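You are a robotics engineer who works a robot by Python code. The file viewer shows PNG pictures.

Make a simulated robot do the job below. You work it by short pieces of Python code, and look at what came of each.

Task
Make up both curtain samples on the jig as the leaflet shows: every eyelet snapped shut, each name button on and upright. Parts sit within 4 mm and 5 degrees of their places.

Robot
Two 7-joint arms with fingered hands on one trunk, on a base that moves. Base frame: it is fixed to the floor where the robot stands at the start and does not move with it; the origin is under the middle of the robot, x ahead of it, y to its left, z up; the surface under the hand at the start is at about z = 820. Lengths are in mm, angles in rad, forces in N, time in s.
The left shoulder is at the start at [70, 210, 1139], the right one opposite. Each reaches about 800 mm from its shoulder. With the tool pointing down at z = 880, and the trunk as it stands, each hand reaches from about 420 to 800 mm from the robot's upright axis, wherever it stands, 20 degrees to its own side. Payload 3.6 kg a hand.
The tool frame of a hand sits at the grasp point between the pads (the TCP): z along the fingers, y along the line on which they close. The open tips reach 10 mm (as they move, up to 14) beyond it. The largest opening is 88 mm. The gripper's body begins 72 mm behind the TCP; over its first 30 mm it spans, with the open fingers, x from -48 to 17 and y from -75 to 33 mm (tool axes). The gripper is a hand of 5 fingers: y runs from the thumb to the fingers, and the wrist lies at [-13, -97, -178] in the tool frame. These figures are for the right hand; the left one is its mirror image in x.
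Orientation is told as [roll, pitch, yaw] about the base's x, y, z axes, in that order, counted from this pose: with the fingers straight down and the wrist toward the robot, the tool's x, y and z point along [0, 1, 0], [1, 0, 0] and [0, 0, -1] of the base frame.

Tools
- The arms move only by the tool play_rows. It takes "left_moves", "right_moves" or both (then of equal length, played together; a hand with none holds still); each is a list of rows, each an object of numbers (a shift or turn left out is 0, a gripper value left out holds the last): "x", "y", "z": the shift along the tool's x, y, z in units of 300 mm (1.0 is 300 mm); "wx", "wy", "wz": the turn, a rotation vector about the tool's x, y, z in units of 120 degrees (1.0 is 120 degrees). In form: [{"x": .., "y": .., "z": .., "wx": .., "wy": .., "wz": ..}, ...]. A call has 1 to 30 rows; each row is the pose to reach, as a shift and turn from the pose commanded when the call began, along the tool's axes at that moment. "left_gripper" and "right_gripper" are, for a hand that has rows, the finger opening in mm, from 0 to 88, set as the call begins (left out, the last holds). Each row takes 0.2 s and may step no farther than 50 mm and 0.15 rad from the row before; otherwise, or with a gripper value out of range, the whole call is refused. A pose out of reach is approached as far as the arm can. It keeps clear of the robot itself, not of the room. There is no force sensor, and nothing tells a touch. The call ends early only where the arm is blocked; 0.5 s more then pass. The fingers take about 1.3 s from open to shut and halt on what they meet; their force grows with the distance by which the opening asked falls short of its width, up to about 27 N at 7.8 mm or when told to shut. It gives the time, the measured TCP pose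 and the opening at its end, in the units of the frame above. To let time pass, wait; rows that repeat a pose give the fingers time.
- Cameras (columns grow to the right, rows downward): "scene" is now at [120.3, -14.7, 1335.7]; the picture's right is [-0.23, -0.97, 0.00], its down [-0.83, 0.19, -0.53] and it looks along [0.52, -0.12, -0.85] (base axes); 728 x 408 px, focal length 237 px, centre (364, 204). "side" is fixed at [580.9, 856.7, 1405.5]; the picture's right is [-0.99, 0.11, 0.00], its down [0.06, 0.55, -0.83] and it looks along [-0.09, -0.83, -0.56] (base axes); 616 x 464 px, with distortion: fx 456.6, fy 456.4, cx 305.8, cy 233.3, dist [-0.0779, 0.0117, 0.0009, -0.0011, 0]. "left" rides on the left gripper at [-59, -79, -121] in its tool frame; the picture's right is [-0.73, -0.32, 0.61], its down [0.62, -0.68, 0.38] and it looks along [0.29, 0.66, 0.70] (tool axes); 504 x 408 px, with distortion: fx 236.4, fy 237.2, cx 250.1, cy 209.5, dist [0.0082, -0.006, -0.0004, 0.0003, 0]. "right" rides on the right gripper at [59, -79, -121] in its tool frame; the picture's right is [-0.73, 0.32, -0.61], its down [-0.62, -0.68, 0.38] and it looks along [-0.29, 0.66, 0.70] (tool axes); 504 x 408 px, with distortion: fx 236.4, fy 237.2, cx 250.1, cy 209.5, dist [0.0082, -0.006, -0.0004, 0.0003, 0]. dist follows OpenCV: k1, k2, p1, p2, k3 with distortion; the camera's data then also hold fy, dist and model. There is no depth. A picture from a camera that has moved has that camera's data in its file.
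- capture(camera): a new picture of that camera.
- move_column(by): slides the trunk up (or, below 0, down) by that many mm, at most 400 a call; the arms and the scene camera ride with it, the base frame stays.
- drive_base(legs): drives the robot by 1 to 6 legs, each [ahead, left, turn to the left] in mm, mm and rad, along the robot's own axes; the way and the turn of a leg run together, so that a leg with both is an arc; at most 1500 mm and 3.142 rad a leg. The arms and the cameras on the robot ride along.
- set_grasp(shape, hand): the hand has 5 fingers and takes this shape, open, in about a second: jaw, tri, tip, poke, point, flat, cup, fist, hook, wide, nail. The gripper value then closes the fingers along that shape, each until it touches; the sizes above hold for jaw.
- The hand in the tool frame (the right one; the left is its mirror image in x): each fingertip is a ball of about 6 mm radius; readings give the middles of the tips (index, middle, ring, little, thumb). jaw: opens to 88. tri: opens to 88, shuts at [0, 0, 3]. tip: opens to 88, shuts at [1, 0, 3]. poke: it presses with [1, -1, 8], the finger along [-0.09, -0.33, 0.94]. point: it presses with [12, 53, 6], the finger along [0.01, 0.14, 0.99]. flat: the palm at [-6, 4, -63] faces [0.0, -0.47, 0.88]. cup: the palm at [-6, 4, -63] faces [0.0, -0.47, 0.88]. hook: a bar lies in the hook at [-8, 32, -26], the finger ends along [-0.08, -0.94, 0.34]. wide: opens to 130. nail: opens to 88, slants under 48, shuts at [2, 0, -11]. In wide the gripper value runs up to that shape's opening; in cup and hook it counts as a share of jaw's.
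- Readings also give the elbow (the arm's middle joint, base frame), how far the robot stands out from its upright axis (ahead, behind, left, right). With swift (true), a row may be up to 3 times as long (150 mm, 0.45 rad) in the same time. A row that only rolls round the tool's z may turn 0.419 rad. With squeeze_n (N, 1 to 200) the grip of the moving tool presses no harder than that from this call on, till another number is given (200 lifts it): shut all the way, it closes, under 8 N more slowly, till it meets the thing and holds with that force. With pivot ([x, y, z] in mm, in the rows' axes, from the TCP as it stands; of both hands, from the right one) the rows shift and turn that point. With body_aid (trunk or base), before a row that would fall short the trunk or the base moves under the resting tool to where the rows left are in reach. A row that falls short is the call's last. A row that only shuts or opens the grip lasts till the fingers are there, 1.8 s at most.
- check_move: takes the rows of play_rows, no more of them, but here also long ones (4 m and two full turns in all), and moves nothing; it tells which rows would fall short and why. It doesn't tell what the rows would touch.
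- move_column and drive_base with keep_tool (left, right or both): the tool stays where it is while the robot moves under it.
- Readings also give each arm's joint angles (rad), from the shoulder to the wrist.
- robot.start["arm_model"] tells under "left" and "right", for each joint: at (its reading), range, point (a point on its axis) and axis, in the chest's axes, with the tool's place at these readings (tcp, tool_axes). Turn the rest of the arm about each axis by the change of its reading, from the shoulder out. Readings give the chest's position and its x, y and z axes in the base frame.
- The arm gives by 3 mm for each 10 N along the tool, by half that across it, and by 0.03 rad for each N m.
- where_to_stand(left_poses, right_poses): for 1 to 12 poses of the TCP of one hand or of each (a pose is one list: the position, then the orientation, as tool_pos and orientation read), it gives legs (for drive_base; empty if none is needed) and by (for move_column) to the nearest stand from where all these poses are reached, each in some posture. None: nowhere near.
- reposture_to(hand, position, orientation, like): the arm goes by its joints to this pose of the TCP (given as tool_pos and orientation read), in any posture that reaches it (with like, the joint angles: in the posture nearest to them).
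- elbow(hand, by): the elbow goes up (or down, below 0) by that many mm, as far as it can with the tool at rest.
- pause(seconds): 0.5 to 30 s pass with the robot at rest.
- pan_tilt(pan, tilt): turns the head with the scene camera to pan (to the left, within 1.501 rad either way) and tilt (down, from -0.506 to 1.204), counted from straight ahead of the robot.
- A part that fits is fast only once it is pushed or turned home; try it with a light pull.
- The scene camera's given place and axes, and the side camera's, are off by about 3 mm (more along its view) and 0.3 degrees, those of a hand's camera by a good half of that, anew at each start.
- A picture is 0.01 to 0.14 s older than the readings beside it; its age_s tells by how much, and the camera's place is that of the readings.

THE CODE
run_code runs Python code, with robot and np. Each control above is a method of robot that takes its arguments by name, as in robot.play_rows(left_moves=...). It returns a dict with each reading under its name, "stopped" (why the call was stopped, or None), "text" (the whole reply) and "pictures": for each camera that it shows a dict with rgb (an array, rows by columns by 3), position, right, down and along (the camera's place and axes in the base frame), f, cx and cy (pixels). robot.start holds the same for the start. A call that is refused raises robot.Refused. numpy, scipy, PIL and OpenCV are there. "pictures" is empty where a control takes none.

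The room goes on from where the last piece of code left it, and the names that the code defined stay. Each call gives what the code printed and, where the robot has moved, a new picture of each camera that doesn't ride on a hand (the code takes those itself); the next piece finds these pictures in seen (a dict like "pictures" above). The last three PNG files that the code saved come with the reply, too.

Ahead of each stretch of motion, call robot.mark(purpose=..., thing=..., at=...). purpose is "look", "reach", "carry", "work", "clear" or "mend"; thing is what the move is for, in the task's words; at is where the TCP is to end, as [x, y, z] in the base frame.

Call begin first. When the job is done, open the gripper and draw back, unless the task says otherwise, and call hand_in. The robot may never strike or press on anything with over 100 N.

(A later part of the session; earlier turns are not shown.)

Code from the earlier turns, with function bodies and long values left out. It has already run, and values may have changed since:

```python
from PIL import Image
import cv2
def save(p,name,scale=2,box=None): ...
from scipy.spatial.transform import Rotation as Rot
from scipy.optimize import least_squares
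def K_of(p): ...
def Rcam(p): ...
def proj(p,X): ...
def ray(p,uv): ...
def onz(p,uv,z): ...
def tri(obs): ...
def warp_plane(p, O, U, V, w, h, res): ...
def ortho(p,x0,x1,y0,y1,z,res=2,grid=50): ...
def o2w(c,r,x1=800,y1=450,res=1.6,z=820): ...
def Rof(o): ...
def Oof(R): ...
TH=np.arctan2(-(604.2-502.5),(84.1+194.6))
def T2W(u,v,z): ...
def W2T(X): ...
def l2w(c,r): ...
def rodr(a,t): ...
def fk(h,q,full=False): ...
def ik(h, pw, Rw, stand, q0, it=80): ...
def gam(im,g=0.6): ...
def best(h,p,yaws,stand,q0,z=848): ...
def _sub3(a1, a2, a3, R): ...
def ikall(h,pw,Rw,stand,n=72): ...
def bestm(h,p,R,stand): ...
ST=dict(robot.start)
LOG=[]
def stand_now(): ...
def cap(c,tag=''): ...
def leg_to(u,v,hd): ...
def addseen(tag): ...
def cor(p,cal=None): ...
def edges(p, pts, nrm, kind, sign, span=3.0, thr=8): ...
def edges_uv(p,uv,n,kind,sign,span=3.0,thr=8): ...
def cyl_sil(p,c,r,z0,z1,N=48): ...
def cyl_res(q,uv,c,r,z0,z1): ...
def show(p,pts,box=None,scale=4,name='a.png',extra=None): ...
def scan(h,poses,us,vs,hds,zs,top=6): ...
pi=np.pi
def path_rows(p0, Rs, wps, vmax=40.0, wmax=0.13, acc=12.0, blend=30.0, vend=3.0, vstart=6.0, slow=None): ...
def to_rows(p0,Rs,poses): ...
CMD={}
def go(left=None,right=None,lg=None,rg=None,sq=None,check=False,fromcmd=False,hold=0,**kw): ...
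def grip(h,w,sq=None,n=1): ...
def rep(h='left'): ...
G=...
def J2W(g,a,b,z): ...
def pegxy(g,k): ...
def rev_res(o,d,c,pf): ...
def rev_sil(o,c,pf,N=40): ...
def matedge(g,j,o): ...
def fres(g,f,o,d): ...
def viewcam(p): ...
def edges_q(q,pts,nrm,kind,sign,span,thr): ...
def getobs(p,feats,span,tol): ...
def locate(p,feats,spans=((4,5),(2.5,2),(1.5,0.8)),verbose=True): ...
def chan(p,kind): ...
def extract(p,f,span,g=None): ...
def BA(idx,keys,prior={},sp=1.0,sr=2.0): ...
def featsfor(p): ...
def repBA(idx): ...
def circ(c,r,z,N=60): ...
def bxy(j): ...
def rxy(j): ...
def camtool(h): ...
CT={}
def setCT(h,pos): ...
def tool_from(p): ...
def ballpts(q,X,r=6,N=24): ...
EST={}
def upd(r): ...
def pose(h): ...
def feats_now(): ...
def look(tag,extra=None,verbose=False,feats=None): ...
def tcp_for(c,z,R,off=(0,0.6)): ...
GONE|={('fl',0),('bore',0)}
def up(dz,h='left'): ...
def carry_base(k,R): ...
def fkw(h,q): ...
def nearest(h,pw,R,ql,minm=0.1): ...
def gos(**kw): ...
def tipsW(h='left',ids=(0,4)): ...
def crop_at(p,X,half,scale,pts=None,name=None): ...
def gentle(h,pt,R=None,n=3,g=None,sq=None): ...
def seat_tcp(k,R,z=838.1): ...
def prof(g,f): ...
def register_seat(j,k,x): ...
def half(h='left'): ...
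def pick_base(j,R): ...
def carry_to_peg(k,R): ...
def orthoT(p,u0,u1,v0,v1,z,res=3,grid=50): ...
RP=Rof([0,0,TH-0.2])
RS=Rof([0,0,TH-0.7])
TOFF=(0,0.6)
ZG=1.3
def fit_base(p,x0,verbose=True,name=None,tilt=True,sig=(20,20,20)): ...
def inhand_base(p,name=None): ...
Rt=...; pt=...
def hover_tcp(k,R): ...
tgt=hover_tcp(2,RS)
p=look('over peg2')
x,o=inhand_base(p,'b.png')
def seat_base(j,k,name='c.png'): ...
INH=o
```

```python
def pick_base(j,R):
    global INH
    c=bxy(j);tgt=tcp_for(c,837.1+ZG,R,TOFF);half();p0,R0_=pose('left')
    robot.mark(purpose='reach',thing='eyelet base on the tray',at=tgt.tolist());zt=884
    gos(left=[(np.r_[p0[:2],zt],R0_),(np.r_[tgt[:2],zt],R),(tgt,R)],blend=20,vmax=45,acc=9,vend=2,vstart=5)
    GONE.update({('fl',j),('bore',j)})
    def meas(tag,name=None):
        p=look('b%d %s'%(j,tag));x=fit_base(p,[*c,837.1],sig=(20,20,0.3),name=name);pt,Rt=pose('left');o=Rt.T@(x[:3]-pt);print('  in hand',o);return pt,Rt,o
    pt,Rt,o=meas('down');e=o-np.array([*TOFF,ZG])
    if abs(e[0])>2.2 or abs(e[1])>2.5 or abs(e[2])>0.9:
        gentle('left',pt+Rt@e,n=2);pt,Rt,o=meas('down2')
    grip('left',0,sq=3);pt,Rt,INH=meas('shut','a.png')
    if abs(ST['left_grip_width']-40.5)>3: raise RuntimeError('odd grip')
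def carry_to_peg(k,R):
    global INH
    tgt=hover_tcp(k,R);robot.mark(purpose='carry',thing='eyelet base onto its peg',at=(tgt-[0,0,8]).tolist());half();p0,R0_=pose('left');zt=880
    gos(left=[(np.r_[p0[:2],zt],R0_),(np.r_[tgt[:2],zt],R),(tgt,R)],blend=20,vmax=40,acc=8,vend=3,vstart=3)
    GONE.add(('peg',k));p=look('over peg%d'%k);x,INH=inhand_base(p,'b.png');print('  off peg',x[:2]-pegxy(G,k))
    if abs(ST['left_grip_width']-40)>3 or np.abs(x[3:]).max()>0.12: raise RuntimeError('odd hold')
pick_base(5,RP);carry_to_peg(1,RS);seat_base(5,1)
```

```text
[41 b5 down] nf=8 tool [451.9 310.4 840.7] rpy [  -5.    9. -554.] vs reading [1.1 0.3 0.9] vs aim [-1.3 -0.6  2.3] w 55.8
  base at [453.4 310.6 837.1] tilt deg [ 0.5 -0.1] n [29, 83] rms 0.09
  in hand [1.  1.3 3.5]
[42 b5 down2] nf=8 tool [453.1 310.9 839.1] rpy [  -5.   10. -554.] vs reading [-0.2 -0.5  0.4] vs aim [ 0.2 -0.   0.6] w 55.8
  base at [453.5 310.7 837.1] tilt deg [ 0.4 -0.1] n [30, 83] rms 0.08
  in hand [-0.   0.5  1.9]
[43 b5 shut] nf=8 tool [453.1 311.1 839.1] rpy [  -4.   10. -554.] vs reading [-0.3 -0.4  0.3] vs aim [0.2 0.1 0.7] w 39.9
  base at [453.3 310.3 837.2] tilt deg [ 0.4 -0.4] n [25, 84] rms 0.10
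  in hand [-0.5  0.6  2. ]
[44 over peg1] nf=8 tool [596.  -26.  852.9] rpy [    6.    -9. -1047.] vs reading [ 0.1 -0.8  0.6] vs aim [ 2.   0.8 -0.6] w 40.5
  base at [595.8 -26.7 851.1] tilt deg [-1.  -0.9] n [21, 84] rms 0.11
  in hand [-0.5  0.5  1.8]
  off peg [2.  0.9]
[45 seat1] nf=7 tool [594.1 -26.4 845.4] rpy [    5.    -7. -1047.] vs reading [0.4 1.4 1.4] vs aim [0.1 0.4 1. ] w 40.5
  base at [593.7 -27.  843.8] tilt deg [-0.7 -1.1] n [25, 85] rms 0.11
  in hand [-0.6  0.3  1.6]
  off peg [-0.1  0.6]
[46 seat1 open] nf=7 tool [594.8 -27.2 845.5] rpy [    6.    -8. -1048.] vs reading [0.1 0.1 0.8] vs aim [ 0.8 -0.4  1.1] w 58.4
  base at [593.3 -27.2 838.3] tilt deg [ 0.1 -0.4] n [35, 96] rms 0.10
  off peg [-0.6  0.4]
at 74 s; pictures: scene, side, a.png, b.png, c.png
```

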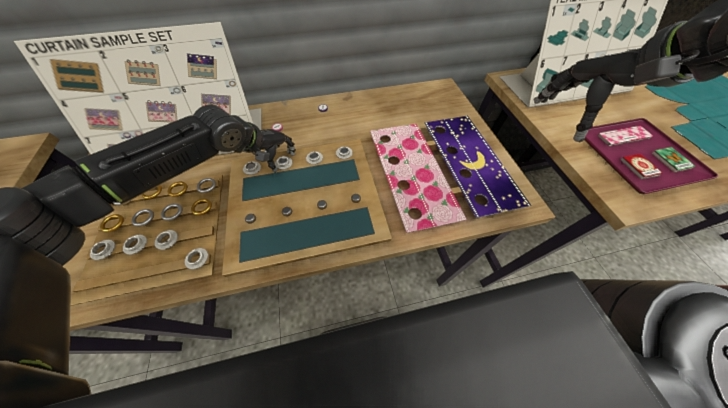

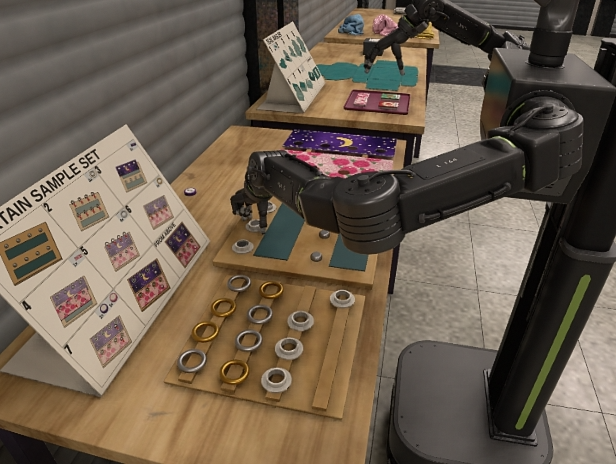

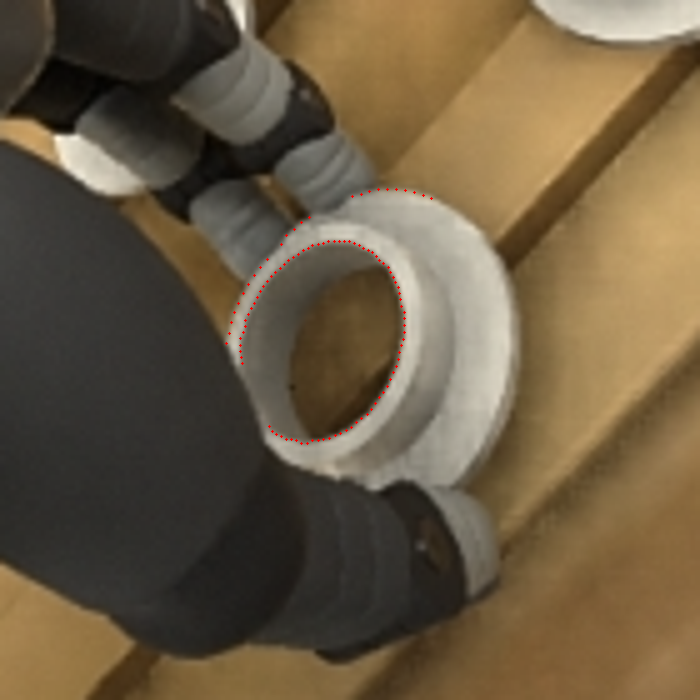

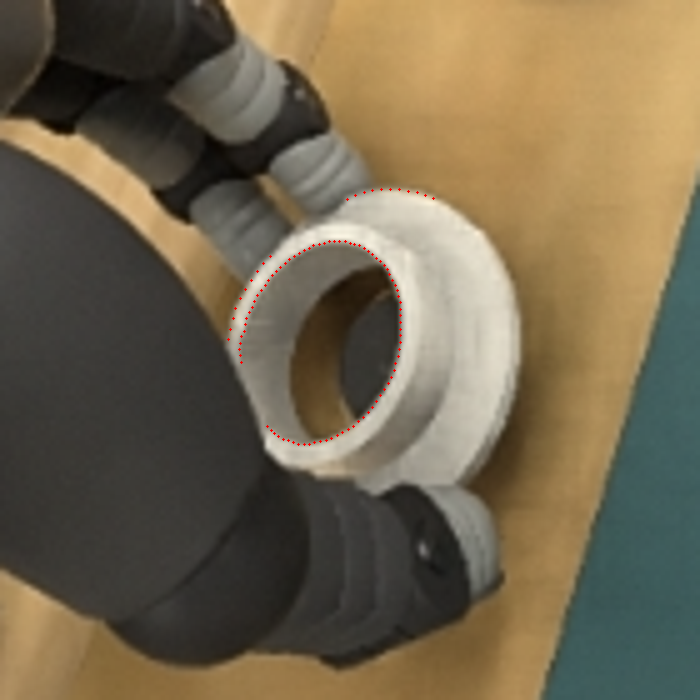

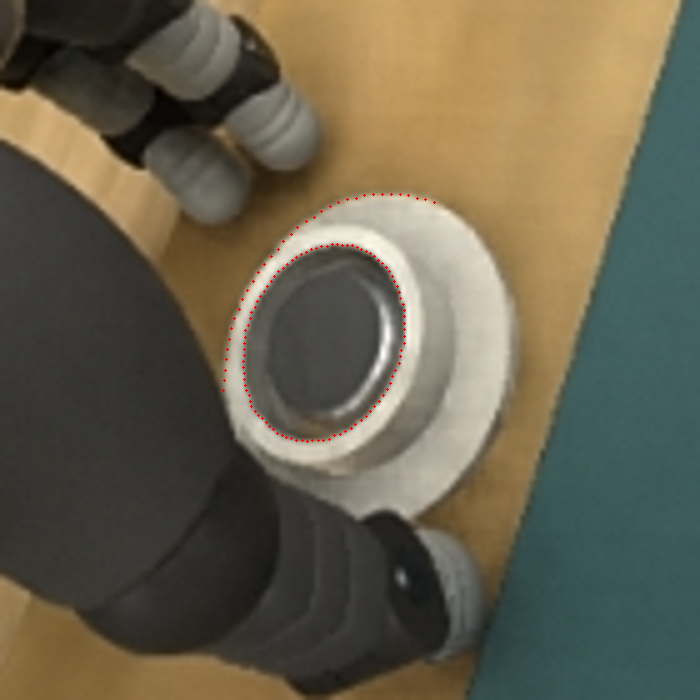

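```python
TRK={}
def trk_reset(h):
    p_,R_=pose(h);TRK[h]={'C':(p_.copy(),R_.copy()),'obs':[]};trk_obs(h)
def trk_obs(h,w=1.0):
    p_=np.array(ST[h+'_tool_pos'],float)+(RB if h=='left' else 0);R_=Rof(ST[h+'_orientation'])
    if h in EST: p_=(p_+2*EST[h][0])/3
    TRK[h]['obs'].append((TRK[h]['C'],(p_,R_),w))
RB=np.array([0.2,0.5,0.7])
def trk_base(h):
    ob=TRK[h]['obs'][-16:];pc,Rc=TRK[h]['C']
    def F(x):
        R=Rot.from_rotvec(x[3:]*1e-3).as_matrix()
        return np.concatenate([w*np.r_[(R@(c[0]-pc)+pc+x[:3]-m[0])/1.0,Rot.from_matrix(R@c[1]@m[1].T).as_rotvec()/0.005] for c,m,w in ob])
    x=least_squares(F,np.zeros(6)).x;return pc+x[:3],Rot.from_rotvec(x[3:]*1e-3).as_matrix()@Rc
if not hasattr(np,'_pr0'): np._pr0=robot.play_rows
def play(**a):
    r=robot.play_rows(**a)
    for h in ('left','right'):
        if h+'_moves' in a and h in TRK:
            row=a[h+'_moves'][-1];d=np.array([row.get(k,0.) for k in 'xyz'])*300;w=np.array([row.get(k,0.) for k in('wx','wy','wz')])*2*pi/3
            pc,Rc=TRK[h]['C'];TRK[h]['C']=(pc+Rc@d,Rc@Rot.from_rotvec(w).as_matrix())
    upd(r)
    if r.get('stopped') or 'short' in r['text']: print(r['text'][:400]);raise RuntimeError('stopped')
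    return r
def go(left=None,right=None,lg=None,rg=None,sq=None,check=False,hold=0,free=True,**kw):
    plans={}
    for h,w in (('left',left),('right',right)):
        if w is not None:
            p0,Rs=trk_base(h) if h in TRK else pose(h);plans[h]=(p0,Rs)+path_rows(p0,Rs,w,**kw)
    n=max(pl[2] for pl in plans.values());args={}
    for h,pl in plans.items():
        ps=pl[3](n);args[h+'_moves']=to_rows(pl[0],pl[1],ps+[ps[-1]]*hold)
    if check: return robot.check_move(**args)
    if lg is not None: args['left_gripper']=float(lg)
    if rg is not None: args['right_gripper']=float(rg)
    if sq is not None: args['squeeze_n']=sq
    r=play(**args)
    for h,w in (('left',left),('right',right)):
        if w is not None:
            CMD[h]=(np.array(w[-1][0],float),w[-1][1])
            if free and h in TRK: trk_obs(h)
    return r
def gentle(h,pt,R=None,n=3,g=None,sq=None):
    p0,Rs=pose(h);R=Rs if R is None else R;rv=Rot.from_matrix(R@Rs.T).as_rotvec()
    ts=np.sin(np.linspace(0,pi/2,n+1)[1:]);a={h+'_moves':to_rows(p0,Rs,[(p0+(np.array(pt)-p0)*t,Rot.from_rotvec(rv*t).as_matrix()@Rs) for t in ts])}
    if g is not None: a[h+'_gripper']=float(g)
    if sq is not None: a['squeeze_n']=sq
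    r=play(**a);CMD[h]=(np.array(pt,float),R);return r
def half(h='left'): EST[h]=trk_base(h)
EST['left']=(pose('left')[0]-[0,0,1.0],pose('left')[1]);trk_reset('left')
pick_base(4,Rof([0,0,TH-0.35]));carry_to_peg(7,Rof([0,0,TH-0.85]));seat_base(4,7)
```

```text
[47 b4 down] nf=14 tool [438.8 238.2 838.3] rpy [   0.    4. -701.] vs reading [1.5 1.  1.3] vs aim [-2.1  0.3 -0.1] w 57.1
  base at [441.2 237.7 837.1] tilt deg [ 0.6 -0.7] n [29, 76] rms 0.10
  in hand [1.2 2.2 1.2]
[48 b4 shut] nf=14 tool [438.6 238.  838.3] rpy [  -1.    4. -700.] vs reading [1.6 1.  1.3] vs aim [-2.3  0.1 -0.1] w 38.8
  base at [440.3 239.3 837.1] tilt deg [ 0.3 -0.6] n [20, 70] rms 0.10
  in hand [2.2 0.5 1.2]
[49 over peg7] nf=5 tool [ 383.5 -133.   852.3] rpy [   -0.     2. -1199.] vs reading [0.5 0.6 0.5] vs aim [ 0.1  0.5 -0.4] w 38.2
  base at [ 385.4 -132.3  850.9] tilt deg [ 0.5 -3.2] n [20, 70] rms 0.11
  in hand [2.  0.  1.4]
  off peg [-0.2  0.9]
[50 seat7] nf=4 tool [ 383.4 -133.7  845.8] rpy [    1.     3. -1200.] vs reading [1.  1.5 1.4] vs aim [-0.3  0.2  1.4] w 38.5
  base at [ 385.3 -132.9  844.6] tilt deg [ 0.6 -3.4] n [20, 70] rms 0.11
  in hand [ 2.1 -0.1  1.2]
  off peg [-0.3  0.3]
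[51 seat7 open] nf=4 tool [ 383.8 -133.6  845.3] rpy [    2.     0. -1201.] vs reading [1.1 1.4 1.3] vs aim [0.1 0.3 0.9] w 56.4
  base at [ 385.6 -133.2  838.1] tilt deg [ 0.2 -0.4] n [29, 92] rms 0.09
  off peg [ 0.1 -0. ]
at 86 s; pictures: scene, side, a.png, b.png, c.png
```

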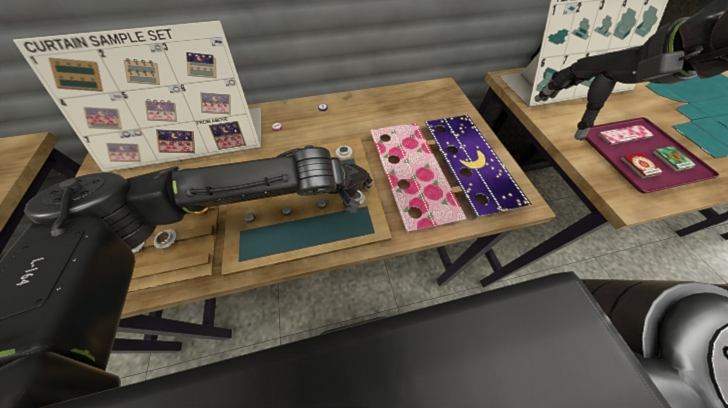

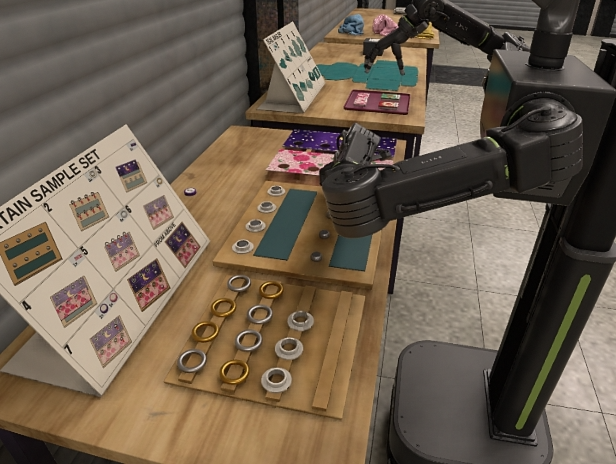

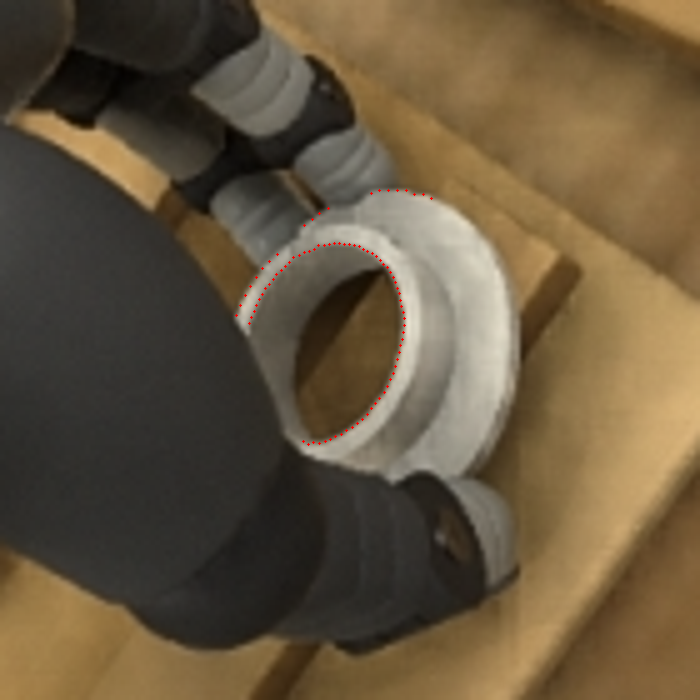

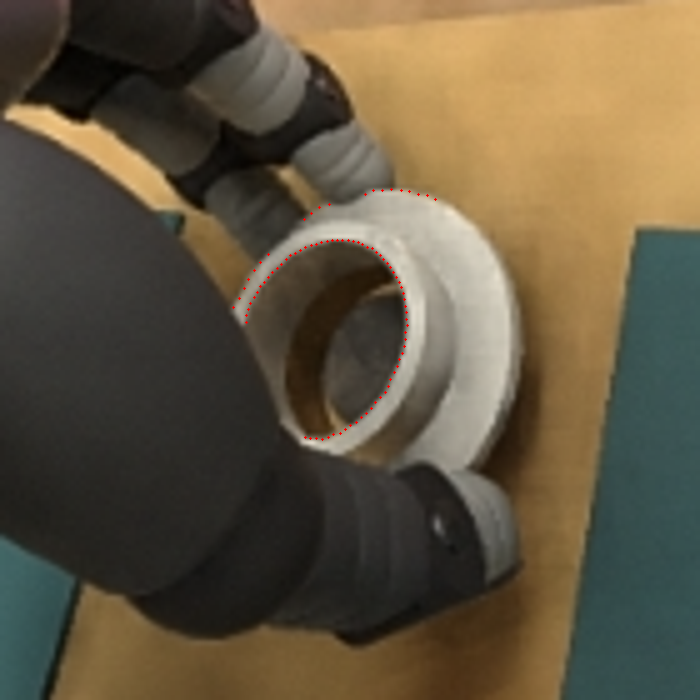

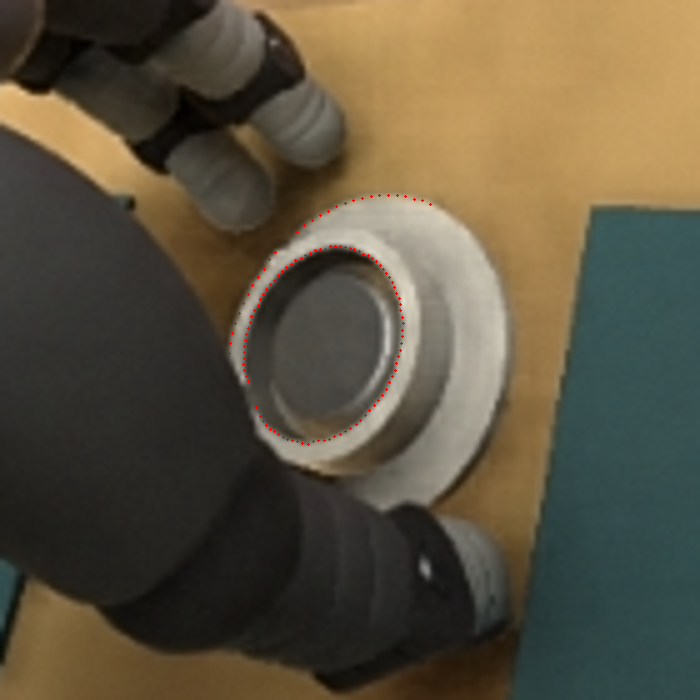

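```python
RS=Rof([0,0,TH-0.8])
def pick_base(j,R):
    global INH
    c=bxy(j);tgt=tcp_for(c,837.1+ZG,R,TOFF);half();p0,R0_=pose('left')
    robot.mark(purpose='reach',thing='eyelet base on the tray',at=tgt.tolist());zt=884
    gos(left=[(np.r_[p0[:2],zt],R0_),(np.r_[tgt[:2],zt],R),(tgt,R)],blend=20,vmax=45,acc=9,vend=2,vstart=5)
    GONE.update({('fl',j),('bore',j)})
    def meas(tag,name=None):
        p=look('b%d %s'%(j,tag));x=fit_base(p,[*c,837.1],sig=(20,20,0.3),name=name);pt,Rt=pose('left');o=Rt.T@(x[:3]-pt);print('  in hand',o);return pt,Rt,o
    pt,Rt,o=meas('down');e=o-np.array([*TOFF,ZG])
    if abs(e[0])>1.4 or abs(e[1])>2.5 or abs(e[2])>0.9:
        gentle('left',pt+Rt@e,n=2);pt,Rt,o=meas('down2')
    grip('left',0,sq=3);pt,Rt,INH=meas('shut','a.png')
    if abs(ST['left_grip_width']-40)>3: raise RuntimeError('odd grip')
pick_base(3,RP);carry_to_peg(6,RS);seat_base(3,6)
```

```text
[52 b3 down] nf=4 tool [574.2 405.3 839.5] rpy [   2.    5. -552.] vs reading [-0.9  1.2  1.3] vs aim [ 0.9 -0.8  1.1] w 55.4
  base at [573.7 405.9 837.2] tilt deg [ 0.4 -0.4] n [30, 83] rms 0.10
  in hand [ 0.2 -0.7  2.3]
[53 b3 down2] nf=4 tool [573.3 406.2 837.9] rpy [   1.    6. -552.] vs reading [ 0.4 -0.1  0.2] vs aim [ 0.1  0.1 -0.5] w 55.4
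  base at [573.7 405.7 837.1] tilt deg [ 0.5 -0.3] n [30, 81] rms 0.09
  in hand [-0.2  0.6  0.8]
[54 b3 shut] nf=4 tool [573.  406.6 838.2] rpy [   2.    6. -552.] vs reading [ 0.3 -0.   0.4] vs aim [-0.2  0.4 -0.3] w 39.3
  base at [573.4 407.1 837.2] tilt deg [-1.8 -1.7] n [26, 76] rms 0.12
  in hand [0.7 0.1 1. ]
[55 over peg6] nf=9 tool [413.4 -54.2 854.8] rpy [    1.     3. -1149.] vs reading [ 0.7 -0.5 -0.6] vs aim [-0.3 -0.8  2.3] w 0.0
  base at [413.8 -53.6 853.5] tilt deg [-2.7 -1.7] n [1, 19] rms 0.15
  in hand [ 0.7 -0.5  1.3]
  off peg [-0.6 -0.3]
Traceback (most recent call last):
  File "code42", line 16, in <module>
    pick_base(3,RP);carry_to_peg(6,RS);seat_base(3,6)
                    ~~~~~~~~~~~~^^^^^^
  File "code40", line 20, in carry_to_peg
    if abs(ST['left_grip_width']-40)>3 or np.abs(x[3:]).max()>0.12: raise RuntimeError('odd hold')
                                                                    ^^^^^^^^^^^^^^^^^^^^^^^^^^^^^^
RuntimeError: odd hold
at 98 s; pictures: scene, side, a.png, b.png
```

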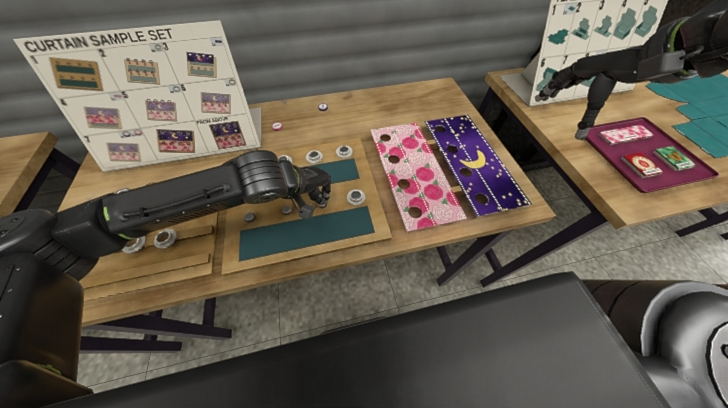

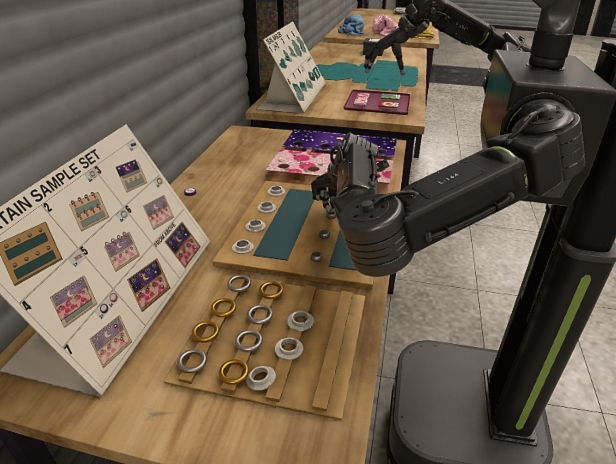

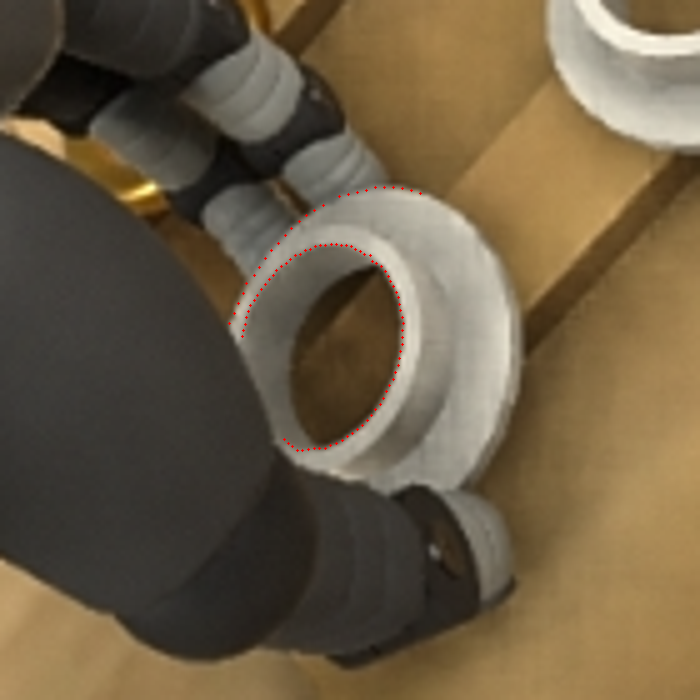

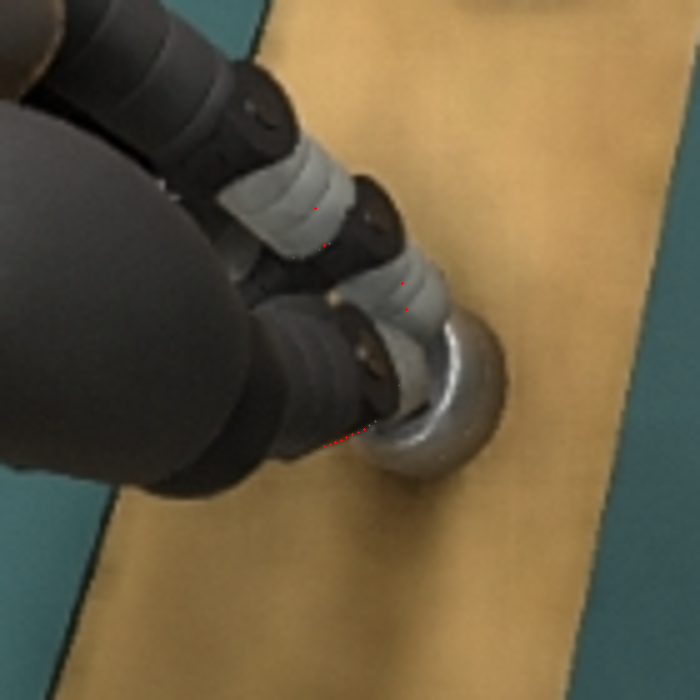

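```python
def toolcam(p):
    q=dict(p);q['position'],R=CT['left'];q['right'],q['down'],q['along']=R;return q
ims=[show(LOG[i],None,(195,165,315,315),5,None) for i in (36,43,48,54,38,44,49,53)]
Image.fromarray(np.vstack([np.hstack(ims[:4]),np.hstack(ims[4:])])).resize((1920,1200)).save('a.png')
sd=cap('side');sd['fix']=LOG[1]['fix'];crop_at(sd,T2W(430,578,835),45,12,None,'b.png')
q=toolcam(LOG[53]);im=warp_plane(q,[-10,-70,-70],[0,1,0],[0,0,1],140,90,10).copy()
for y in range(-70,71,10):
    for z in range(-70,21,10): cv2.drawMarker(im,((y+70)*10,(z+70)*10),(0,255,0) if y and z else (255,0,0),cv2.MARKER_CROSS,7,1)
save(im,'c.png',1)
```

```text
at 98 s; pictures: a.png, b.png, c.png
```

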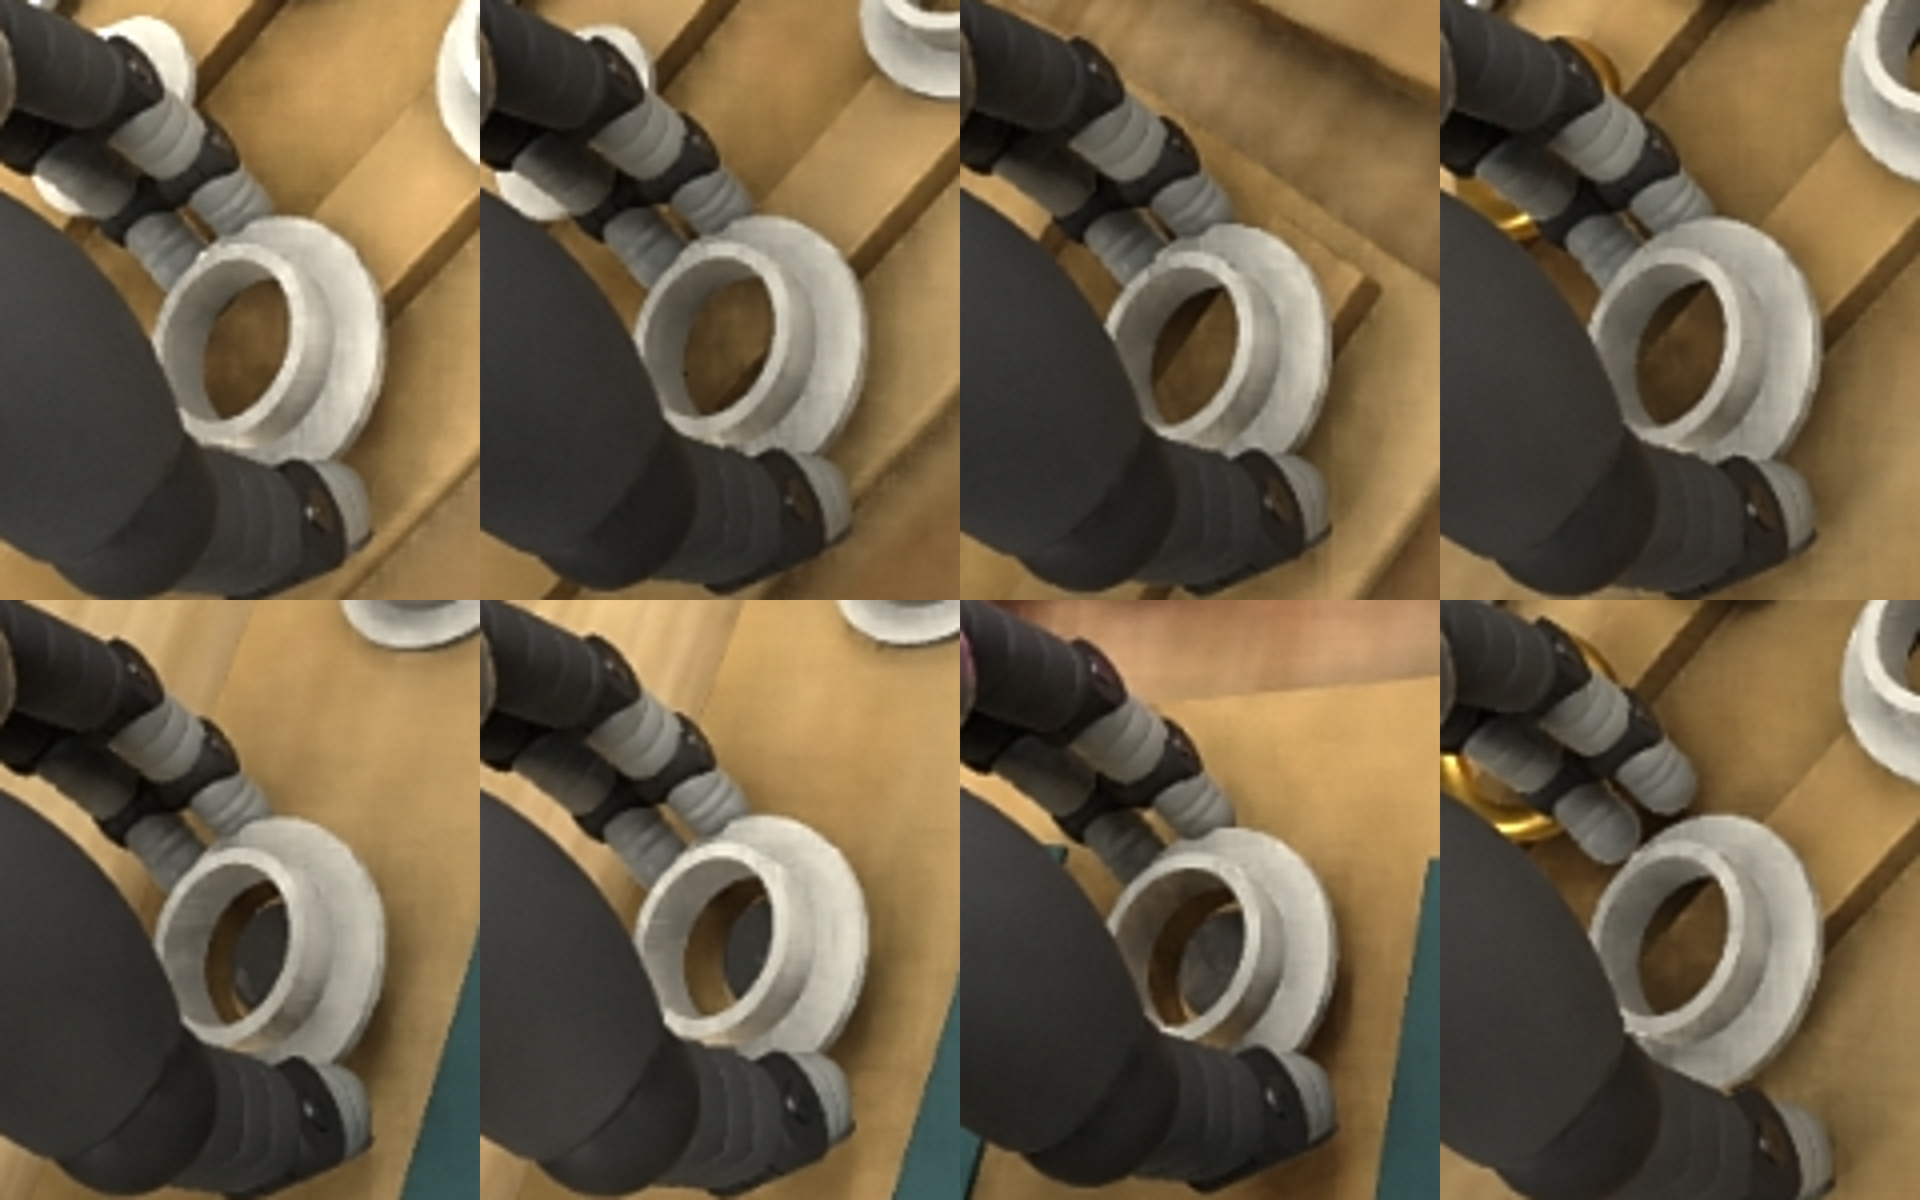

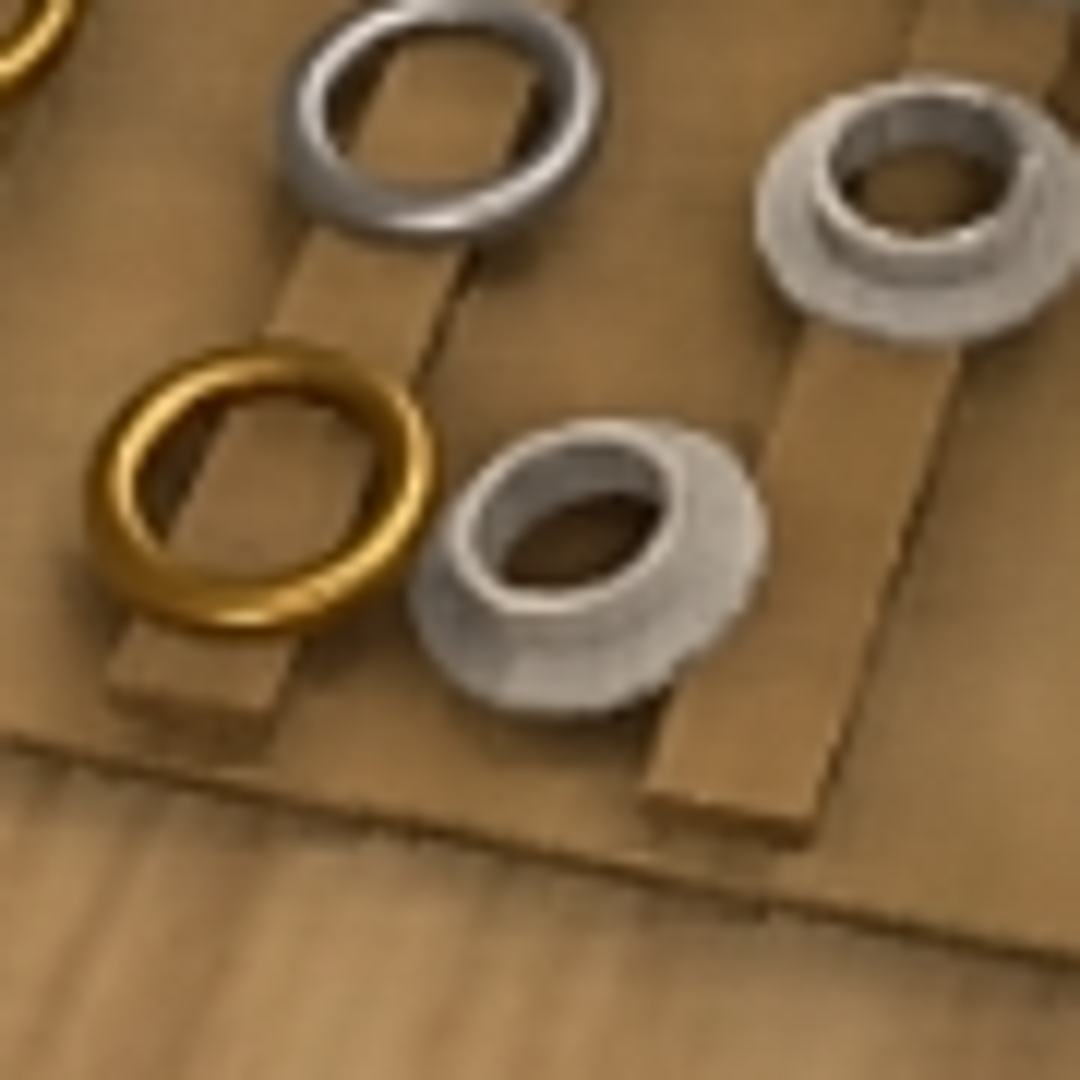

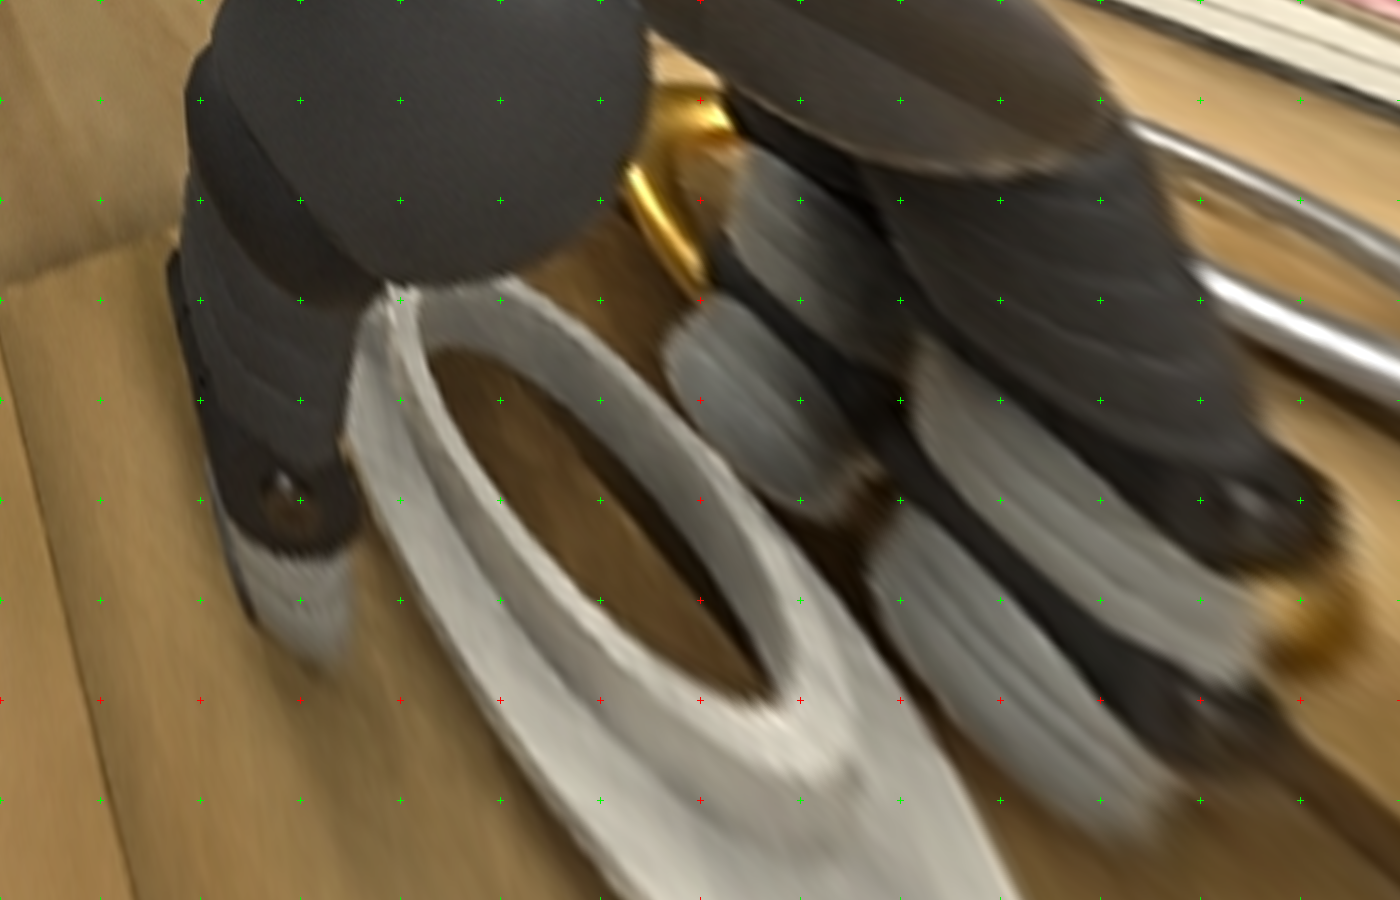

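```python
GONE.discard(('peg',6));ZG=2.0
def tilt_tool(x,Rt): return np.degrees(Rt.T@np.array([x[3],x[4],0]))[:2]
def pick_base(j,R,lg=None):
    global INH
    c=bxy(j);tgt=tcp_for(c,837.1+ZG,R,TOFF);half();p0,R0_=pose('left')
    robot.mark(purpose='reach',thing='eyelet base on the tray',at=tgt.tolist());zt=884
    gos(left=[(np.r_[p0[:2],zt],R0_),(np.r_[tgt[:2],zt],R),(tgt,R)],blend=20,vmax=45,acc=9,vend=2,vstart=5,lg=lg)
    def meas(tag,name=None,sz=0.3):
        p=look('b%d %s'%(j,tag));x=fit_base(p,[*c,837.1],sig=(20,20,sz),name=name);pt,Rt=pose('left');o=Rt.T@(x[:3]-pt);print('  in hand',o,'tilt in tool',tilt_tool(x,Rt));return pt,Rt,o,x
    pt,Rt,o,x=meas('down');e=o-np.array([*TOFF,ZG])
    if abs(e[0])>1.4 or abs(e[1])>2.5 or abs(e[2])>0.6:
        gentle('left',pt+Rt@(e*[1,1,0.85]),n=2);pt,Rt,o,x=meas('down2')
    GONE.update({('fl',j),('bore',j)})
    grip('left',38.5,sq=3);pt,Rt,INH,x=meas('shut');pt,Rt,INH,x=meas('shut again','a.png')
    if abs(ST['left_grip_width']-40)>3 or np.abs(tilt_tool(x,Rt)).max()>2: raise RuntimeError('odd grip')
pick_base(2,RP,lg=56)
```

```text
[57 b2 down] nf=4 tool [548.6 345.1 839.3] rpy [   1.    1. -552.] vs reading [-0.1 -0.8  1.5] vs aim [-0.2 -0.4  0.2] w 56.5
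  base at [549.  345.1 837.1] tilt deg [ 0.4 -0.3] n [30, 83] rms 0.09
  in hand [0.2 0.3 2.2] tilt in tool [-0.1  0.5]
[58 b2 shut] nf=2 tool [548.6 345.5 839.2] rpy [   1.    1. -551.] vs reading [-0.3 -0.6  1.6] vs aim [-0.2  0.   0.1] w 39.9
  base at [548.3 345.1 837.2] tilt deg [ 1.1 -0.4] n [25, 86] rms 0.11
  in hand [-0.5 -0.1  2. ] tilt in tool [0.2 1.1]
[59 b2 shut again] nf=2 tool [548.6 345.5 839.1] rpy [   2.    1. -551.] vs reading [-0.3 -0.6  1.5] vs aim [-0.2 -0.   0. ] w 39.9
  base at [548.3 345.1 837.2] tilt deg [ 1.1 -0.4] n [25, 86] rms 0.11
  in hand [-0.5 -0.1  2. ] tilt in tool [0.2 1.1]
at 104 s; pictures: scene, side, a.png
```

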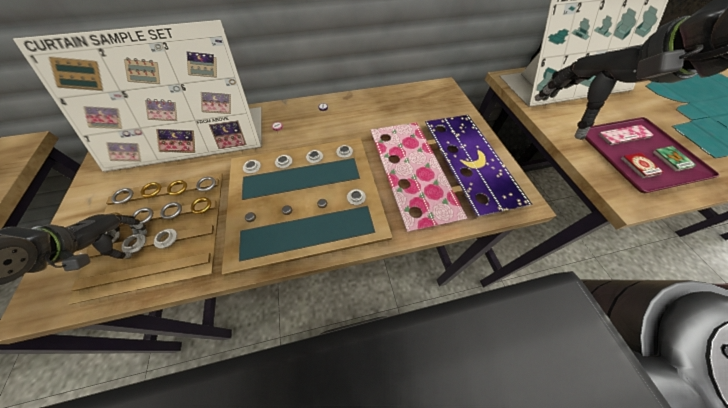

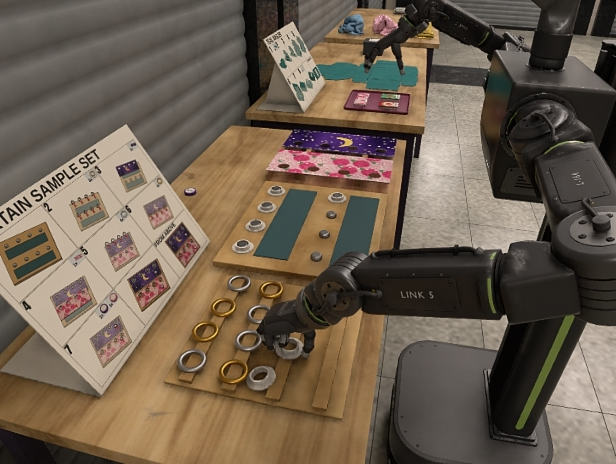

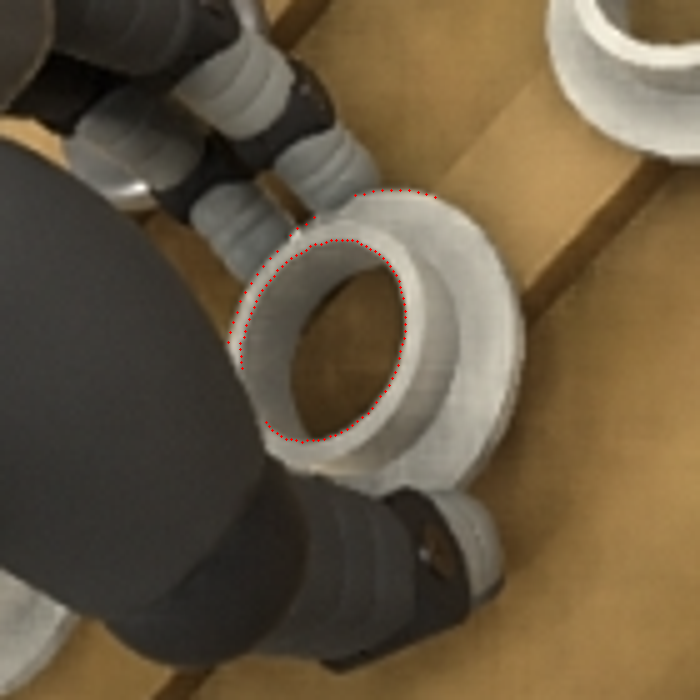

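```python
carry_to_peg(6,RS);seat_base(2,6)
```

```text
[60 over peg6] nf=8 tool [414.8 -54.2 852.1] rpy [    8.     1. -1152.] vs reading [ 0.7 -0.5  1.3] vs aim [-0.1 -1.  -1.3] w 40.5
  base at [414.1 -53.9 850.1] tilt deg [-0.9 -0.2] n [21, 88] rms 0.11
  in hand [-0.6 -0.6  2. ]
  off peg [-0.3 -0.7]
[61 seat6] nf=8 tool [415.  -53.1 845.5] rpy [    9.     0. -1152.] vs reading [ 0.3 -0.3  0.5] vs aim [-0.2  0.4  1.1] w 40.1
  base at [413.8 -53.  843.5] tilt deg [-1.2  0.2] n [22, 86] rms 0.11
  in hand [-1.  -0.6  2. ]
  off peg [-0.6  0.3]
[62 seat6 open] nf=7 tool [415.3 -52.1 845.6] rpy [    8.     0. -1152.] vs reading [1.1 0.6 0.5] vs aim [0.2 1.4 1.2] w 56.9
  base at [413.3 -52.7 838.4] tilt deg [0.3 0. ] n [36, 96] rms 0.09
  off peg [-1.1  0.6]
at 111 s; pictures: scene, side, b.png, c.png
```

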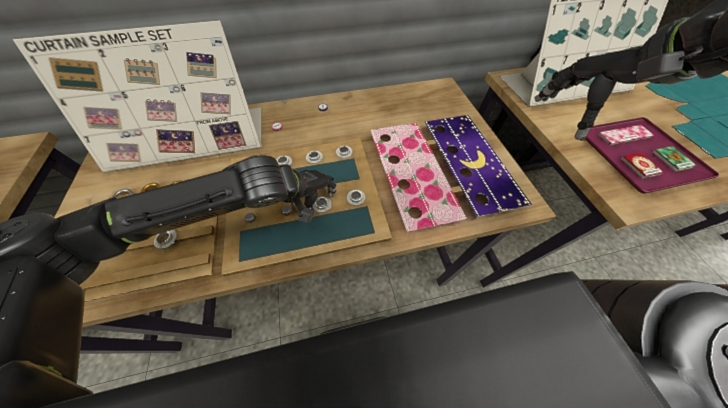

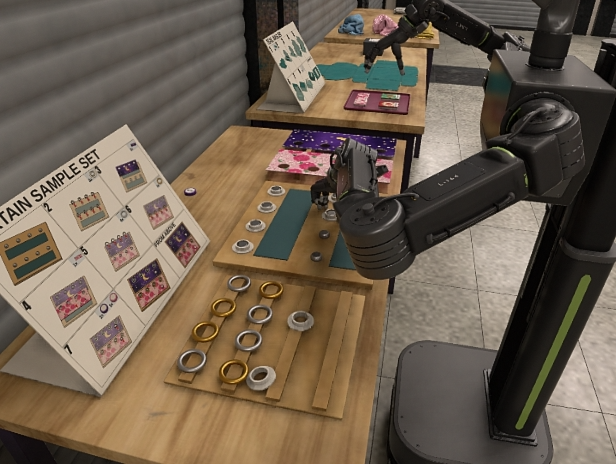

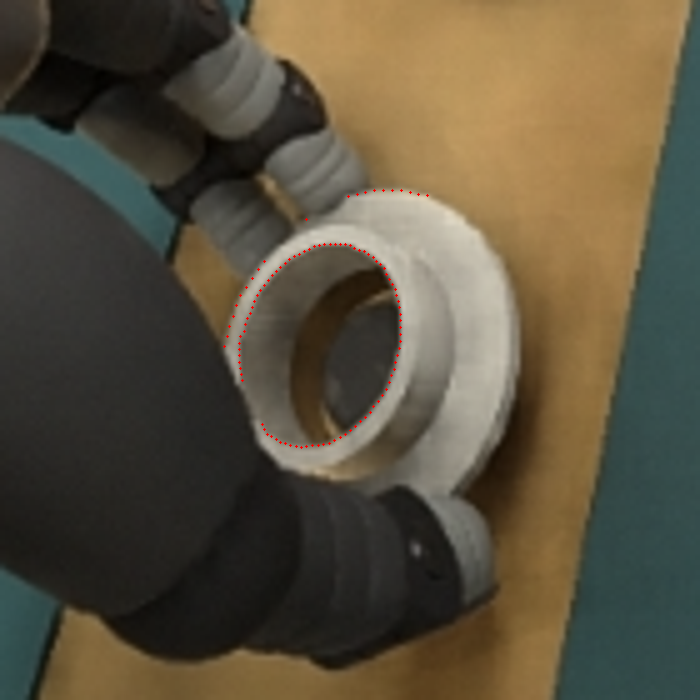

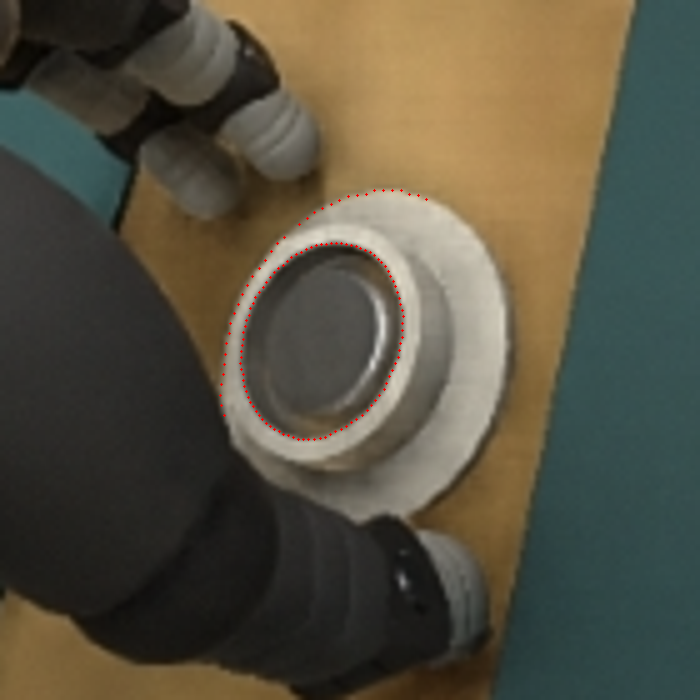

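```python
pick_base(1,RP);carry_to_peg(5,RS);seat_base(1,5)
```

```text
[63 b1 down] nf=5 tool [523.2 285.6 839.7] rpy [  -4.    1. -552.] vs reading [ 0.5  0.5 -0.1] vs aim [-0.1  0.7  0.6] w 55.3
  base at [523.6 284.7 837.1] tilt deg [ 0.4 -0. ] n [31, 92] rms 0.10
  in hand [-0.6  0.8  2.6] tilt in tool [0.2 0.4]
[64 b1 shut] nf=4 tool [522.8 285.6 839.8] rpy [  -3.    1. -551.] vs reading [ 0.1  0.5 -0. ] vs aim [-0.4  0.7  0.7] w 40.5
  base at [523.2 285.9 837.2] tilt deg [ 1.1 -0.3] n [22, 84] rms 0.11
  in hand [0.5 0.2 2.6] tilt in tool [0.3 1.1]
[65 b1 shut again] nf=4 tool [522.8 285.6 839.8] rpy [  -3.    1. -551.] vs reading [0.1 0.5 0. ] vs aim [-0.5  0.7  0.7] w 40.5
  base at [523.2 285.9 837.2] tilt deg [ 1.  -0.4] n [21, 84] rms 0.11
  in hand [0.5 0.2 2.6] tilt in tool [0.2 1.1]
[66 over peg5] nf=13 tool [443.3  27.  852.8] rpy [    5.     0. -1153.] vs reading [0.2 0.7 0.5] vs aim [ 0.6  0.3 -1.3] w 40.2
  base at [443.8  27.2 850.4] tilt deg [ 1.8 -2.9] n [19, 83] rms 0.10
  in hand [0.6 0.  2.4]
  off peg [0.6 0.5]
[67 seat5] nf=12 tool [442.7  26.4 845.5] rpy [    5.    -1. -1153.] vs reading [-0.3 -0.6  0.1] vs aim [ 0.  -0.1  1.1] w 40.2
  base at [443.2  26.7 843.2] tilt deg [ 1.7 -2.8] n [20, 83] rms 0.11
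  in hand [ 0.6 -0.   2.3]
  off peg [-0.  0.]
[68 seat5 open] nf=12 tool [442.2  26.3 845.2] rpy [    5.    -1. -1153.] vs reading [-0.4 -0.5  0.1] vs aim [-0.4 -0.2  0.8] w 55.6
  base at [442.8  27.2 838.4] tilt deg [ 0.4 -0.3] n [31, 96] rms 0.09
  off peg [-0.4  0.6]
at 122 s; pictures: scene, side, a.png, b.png, c.png
```

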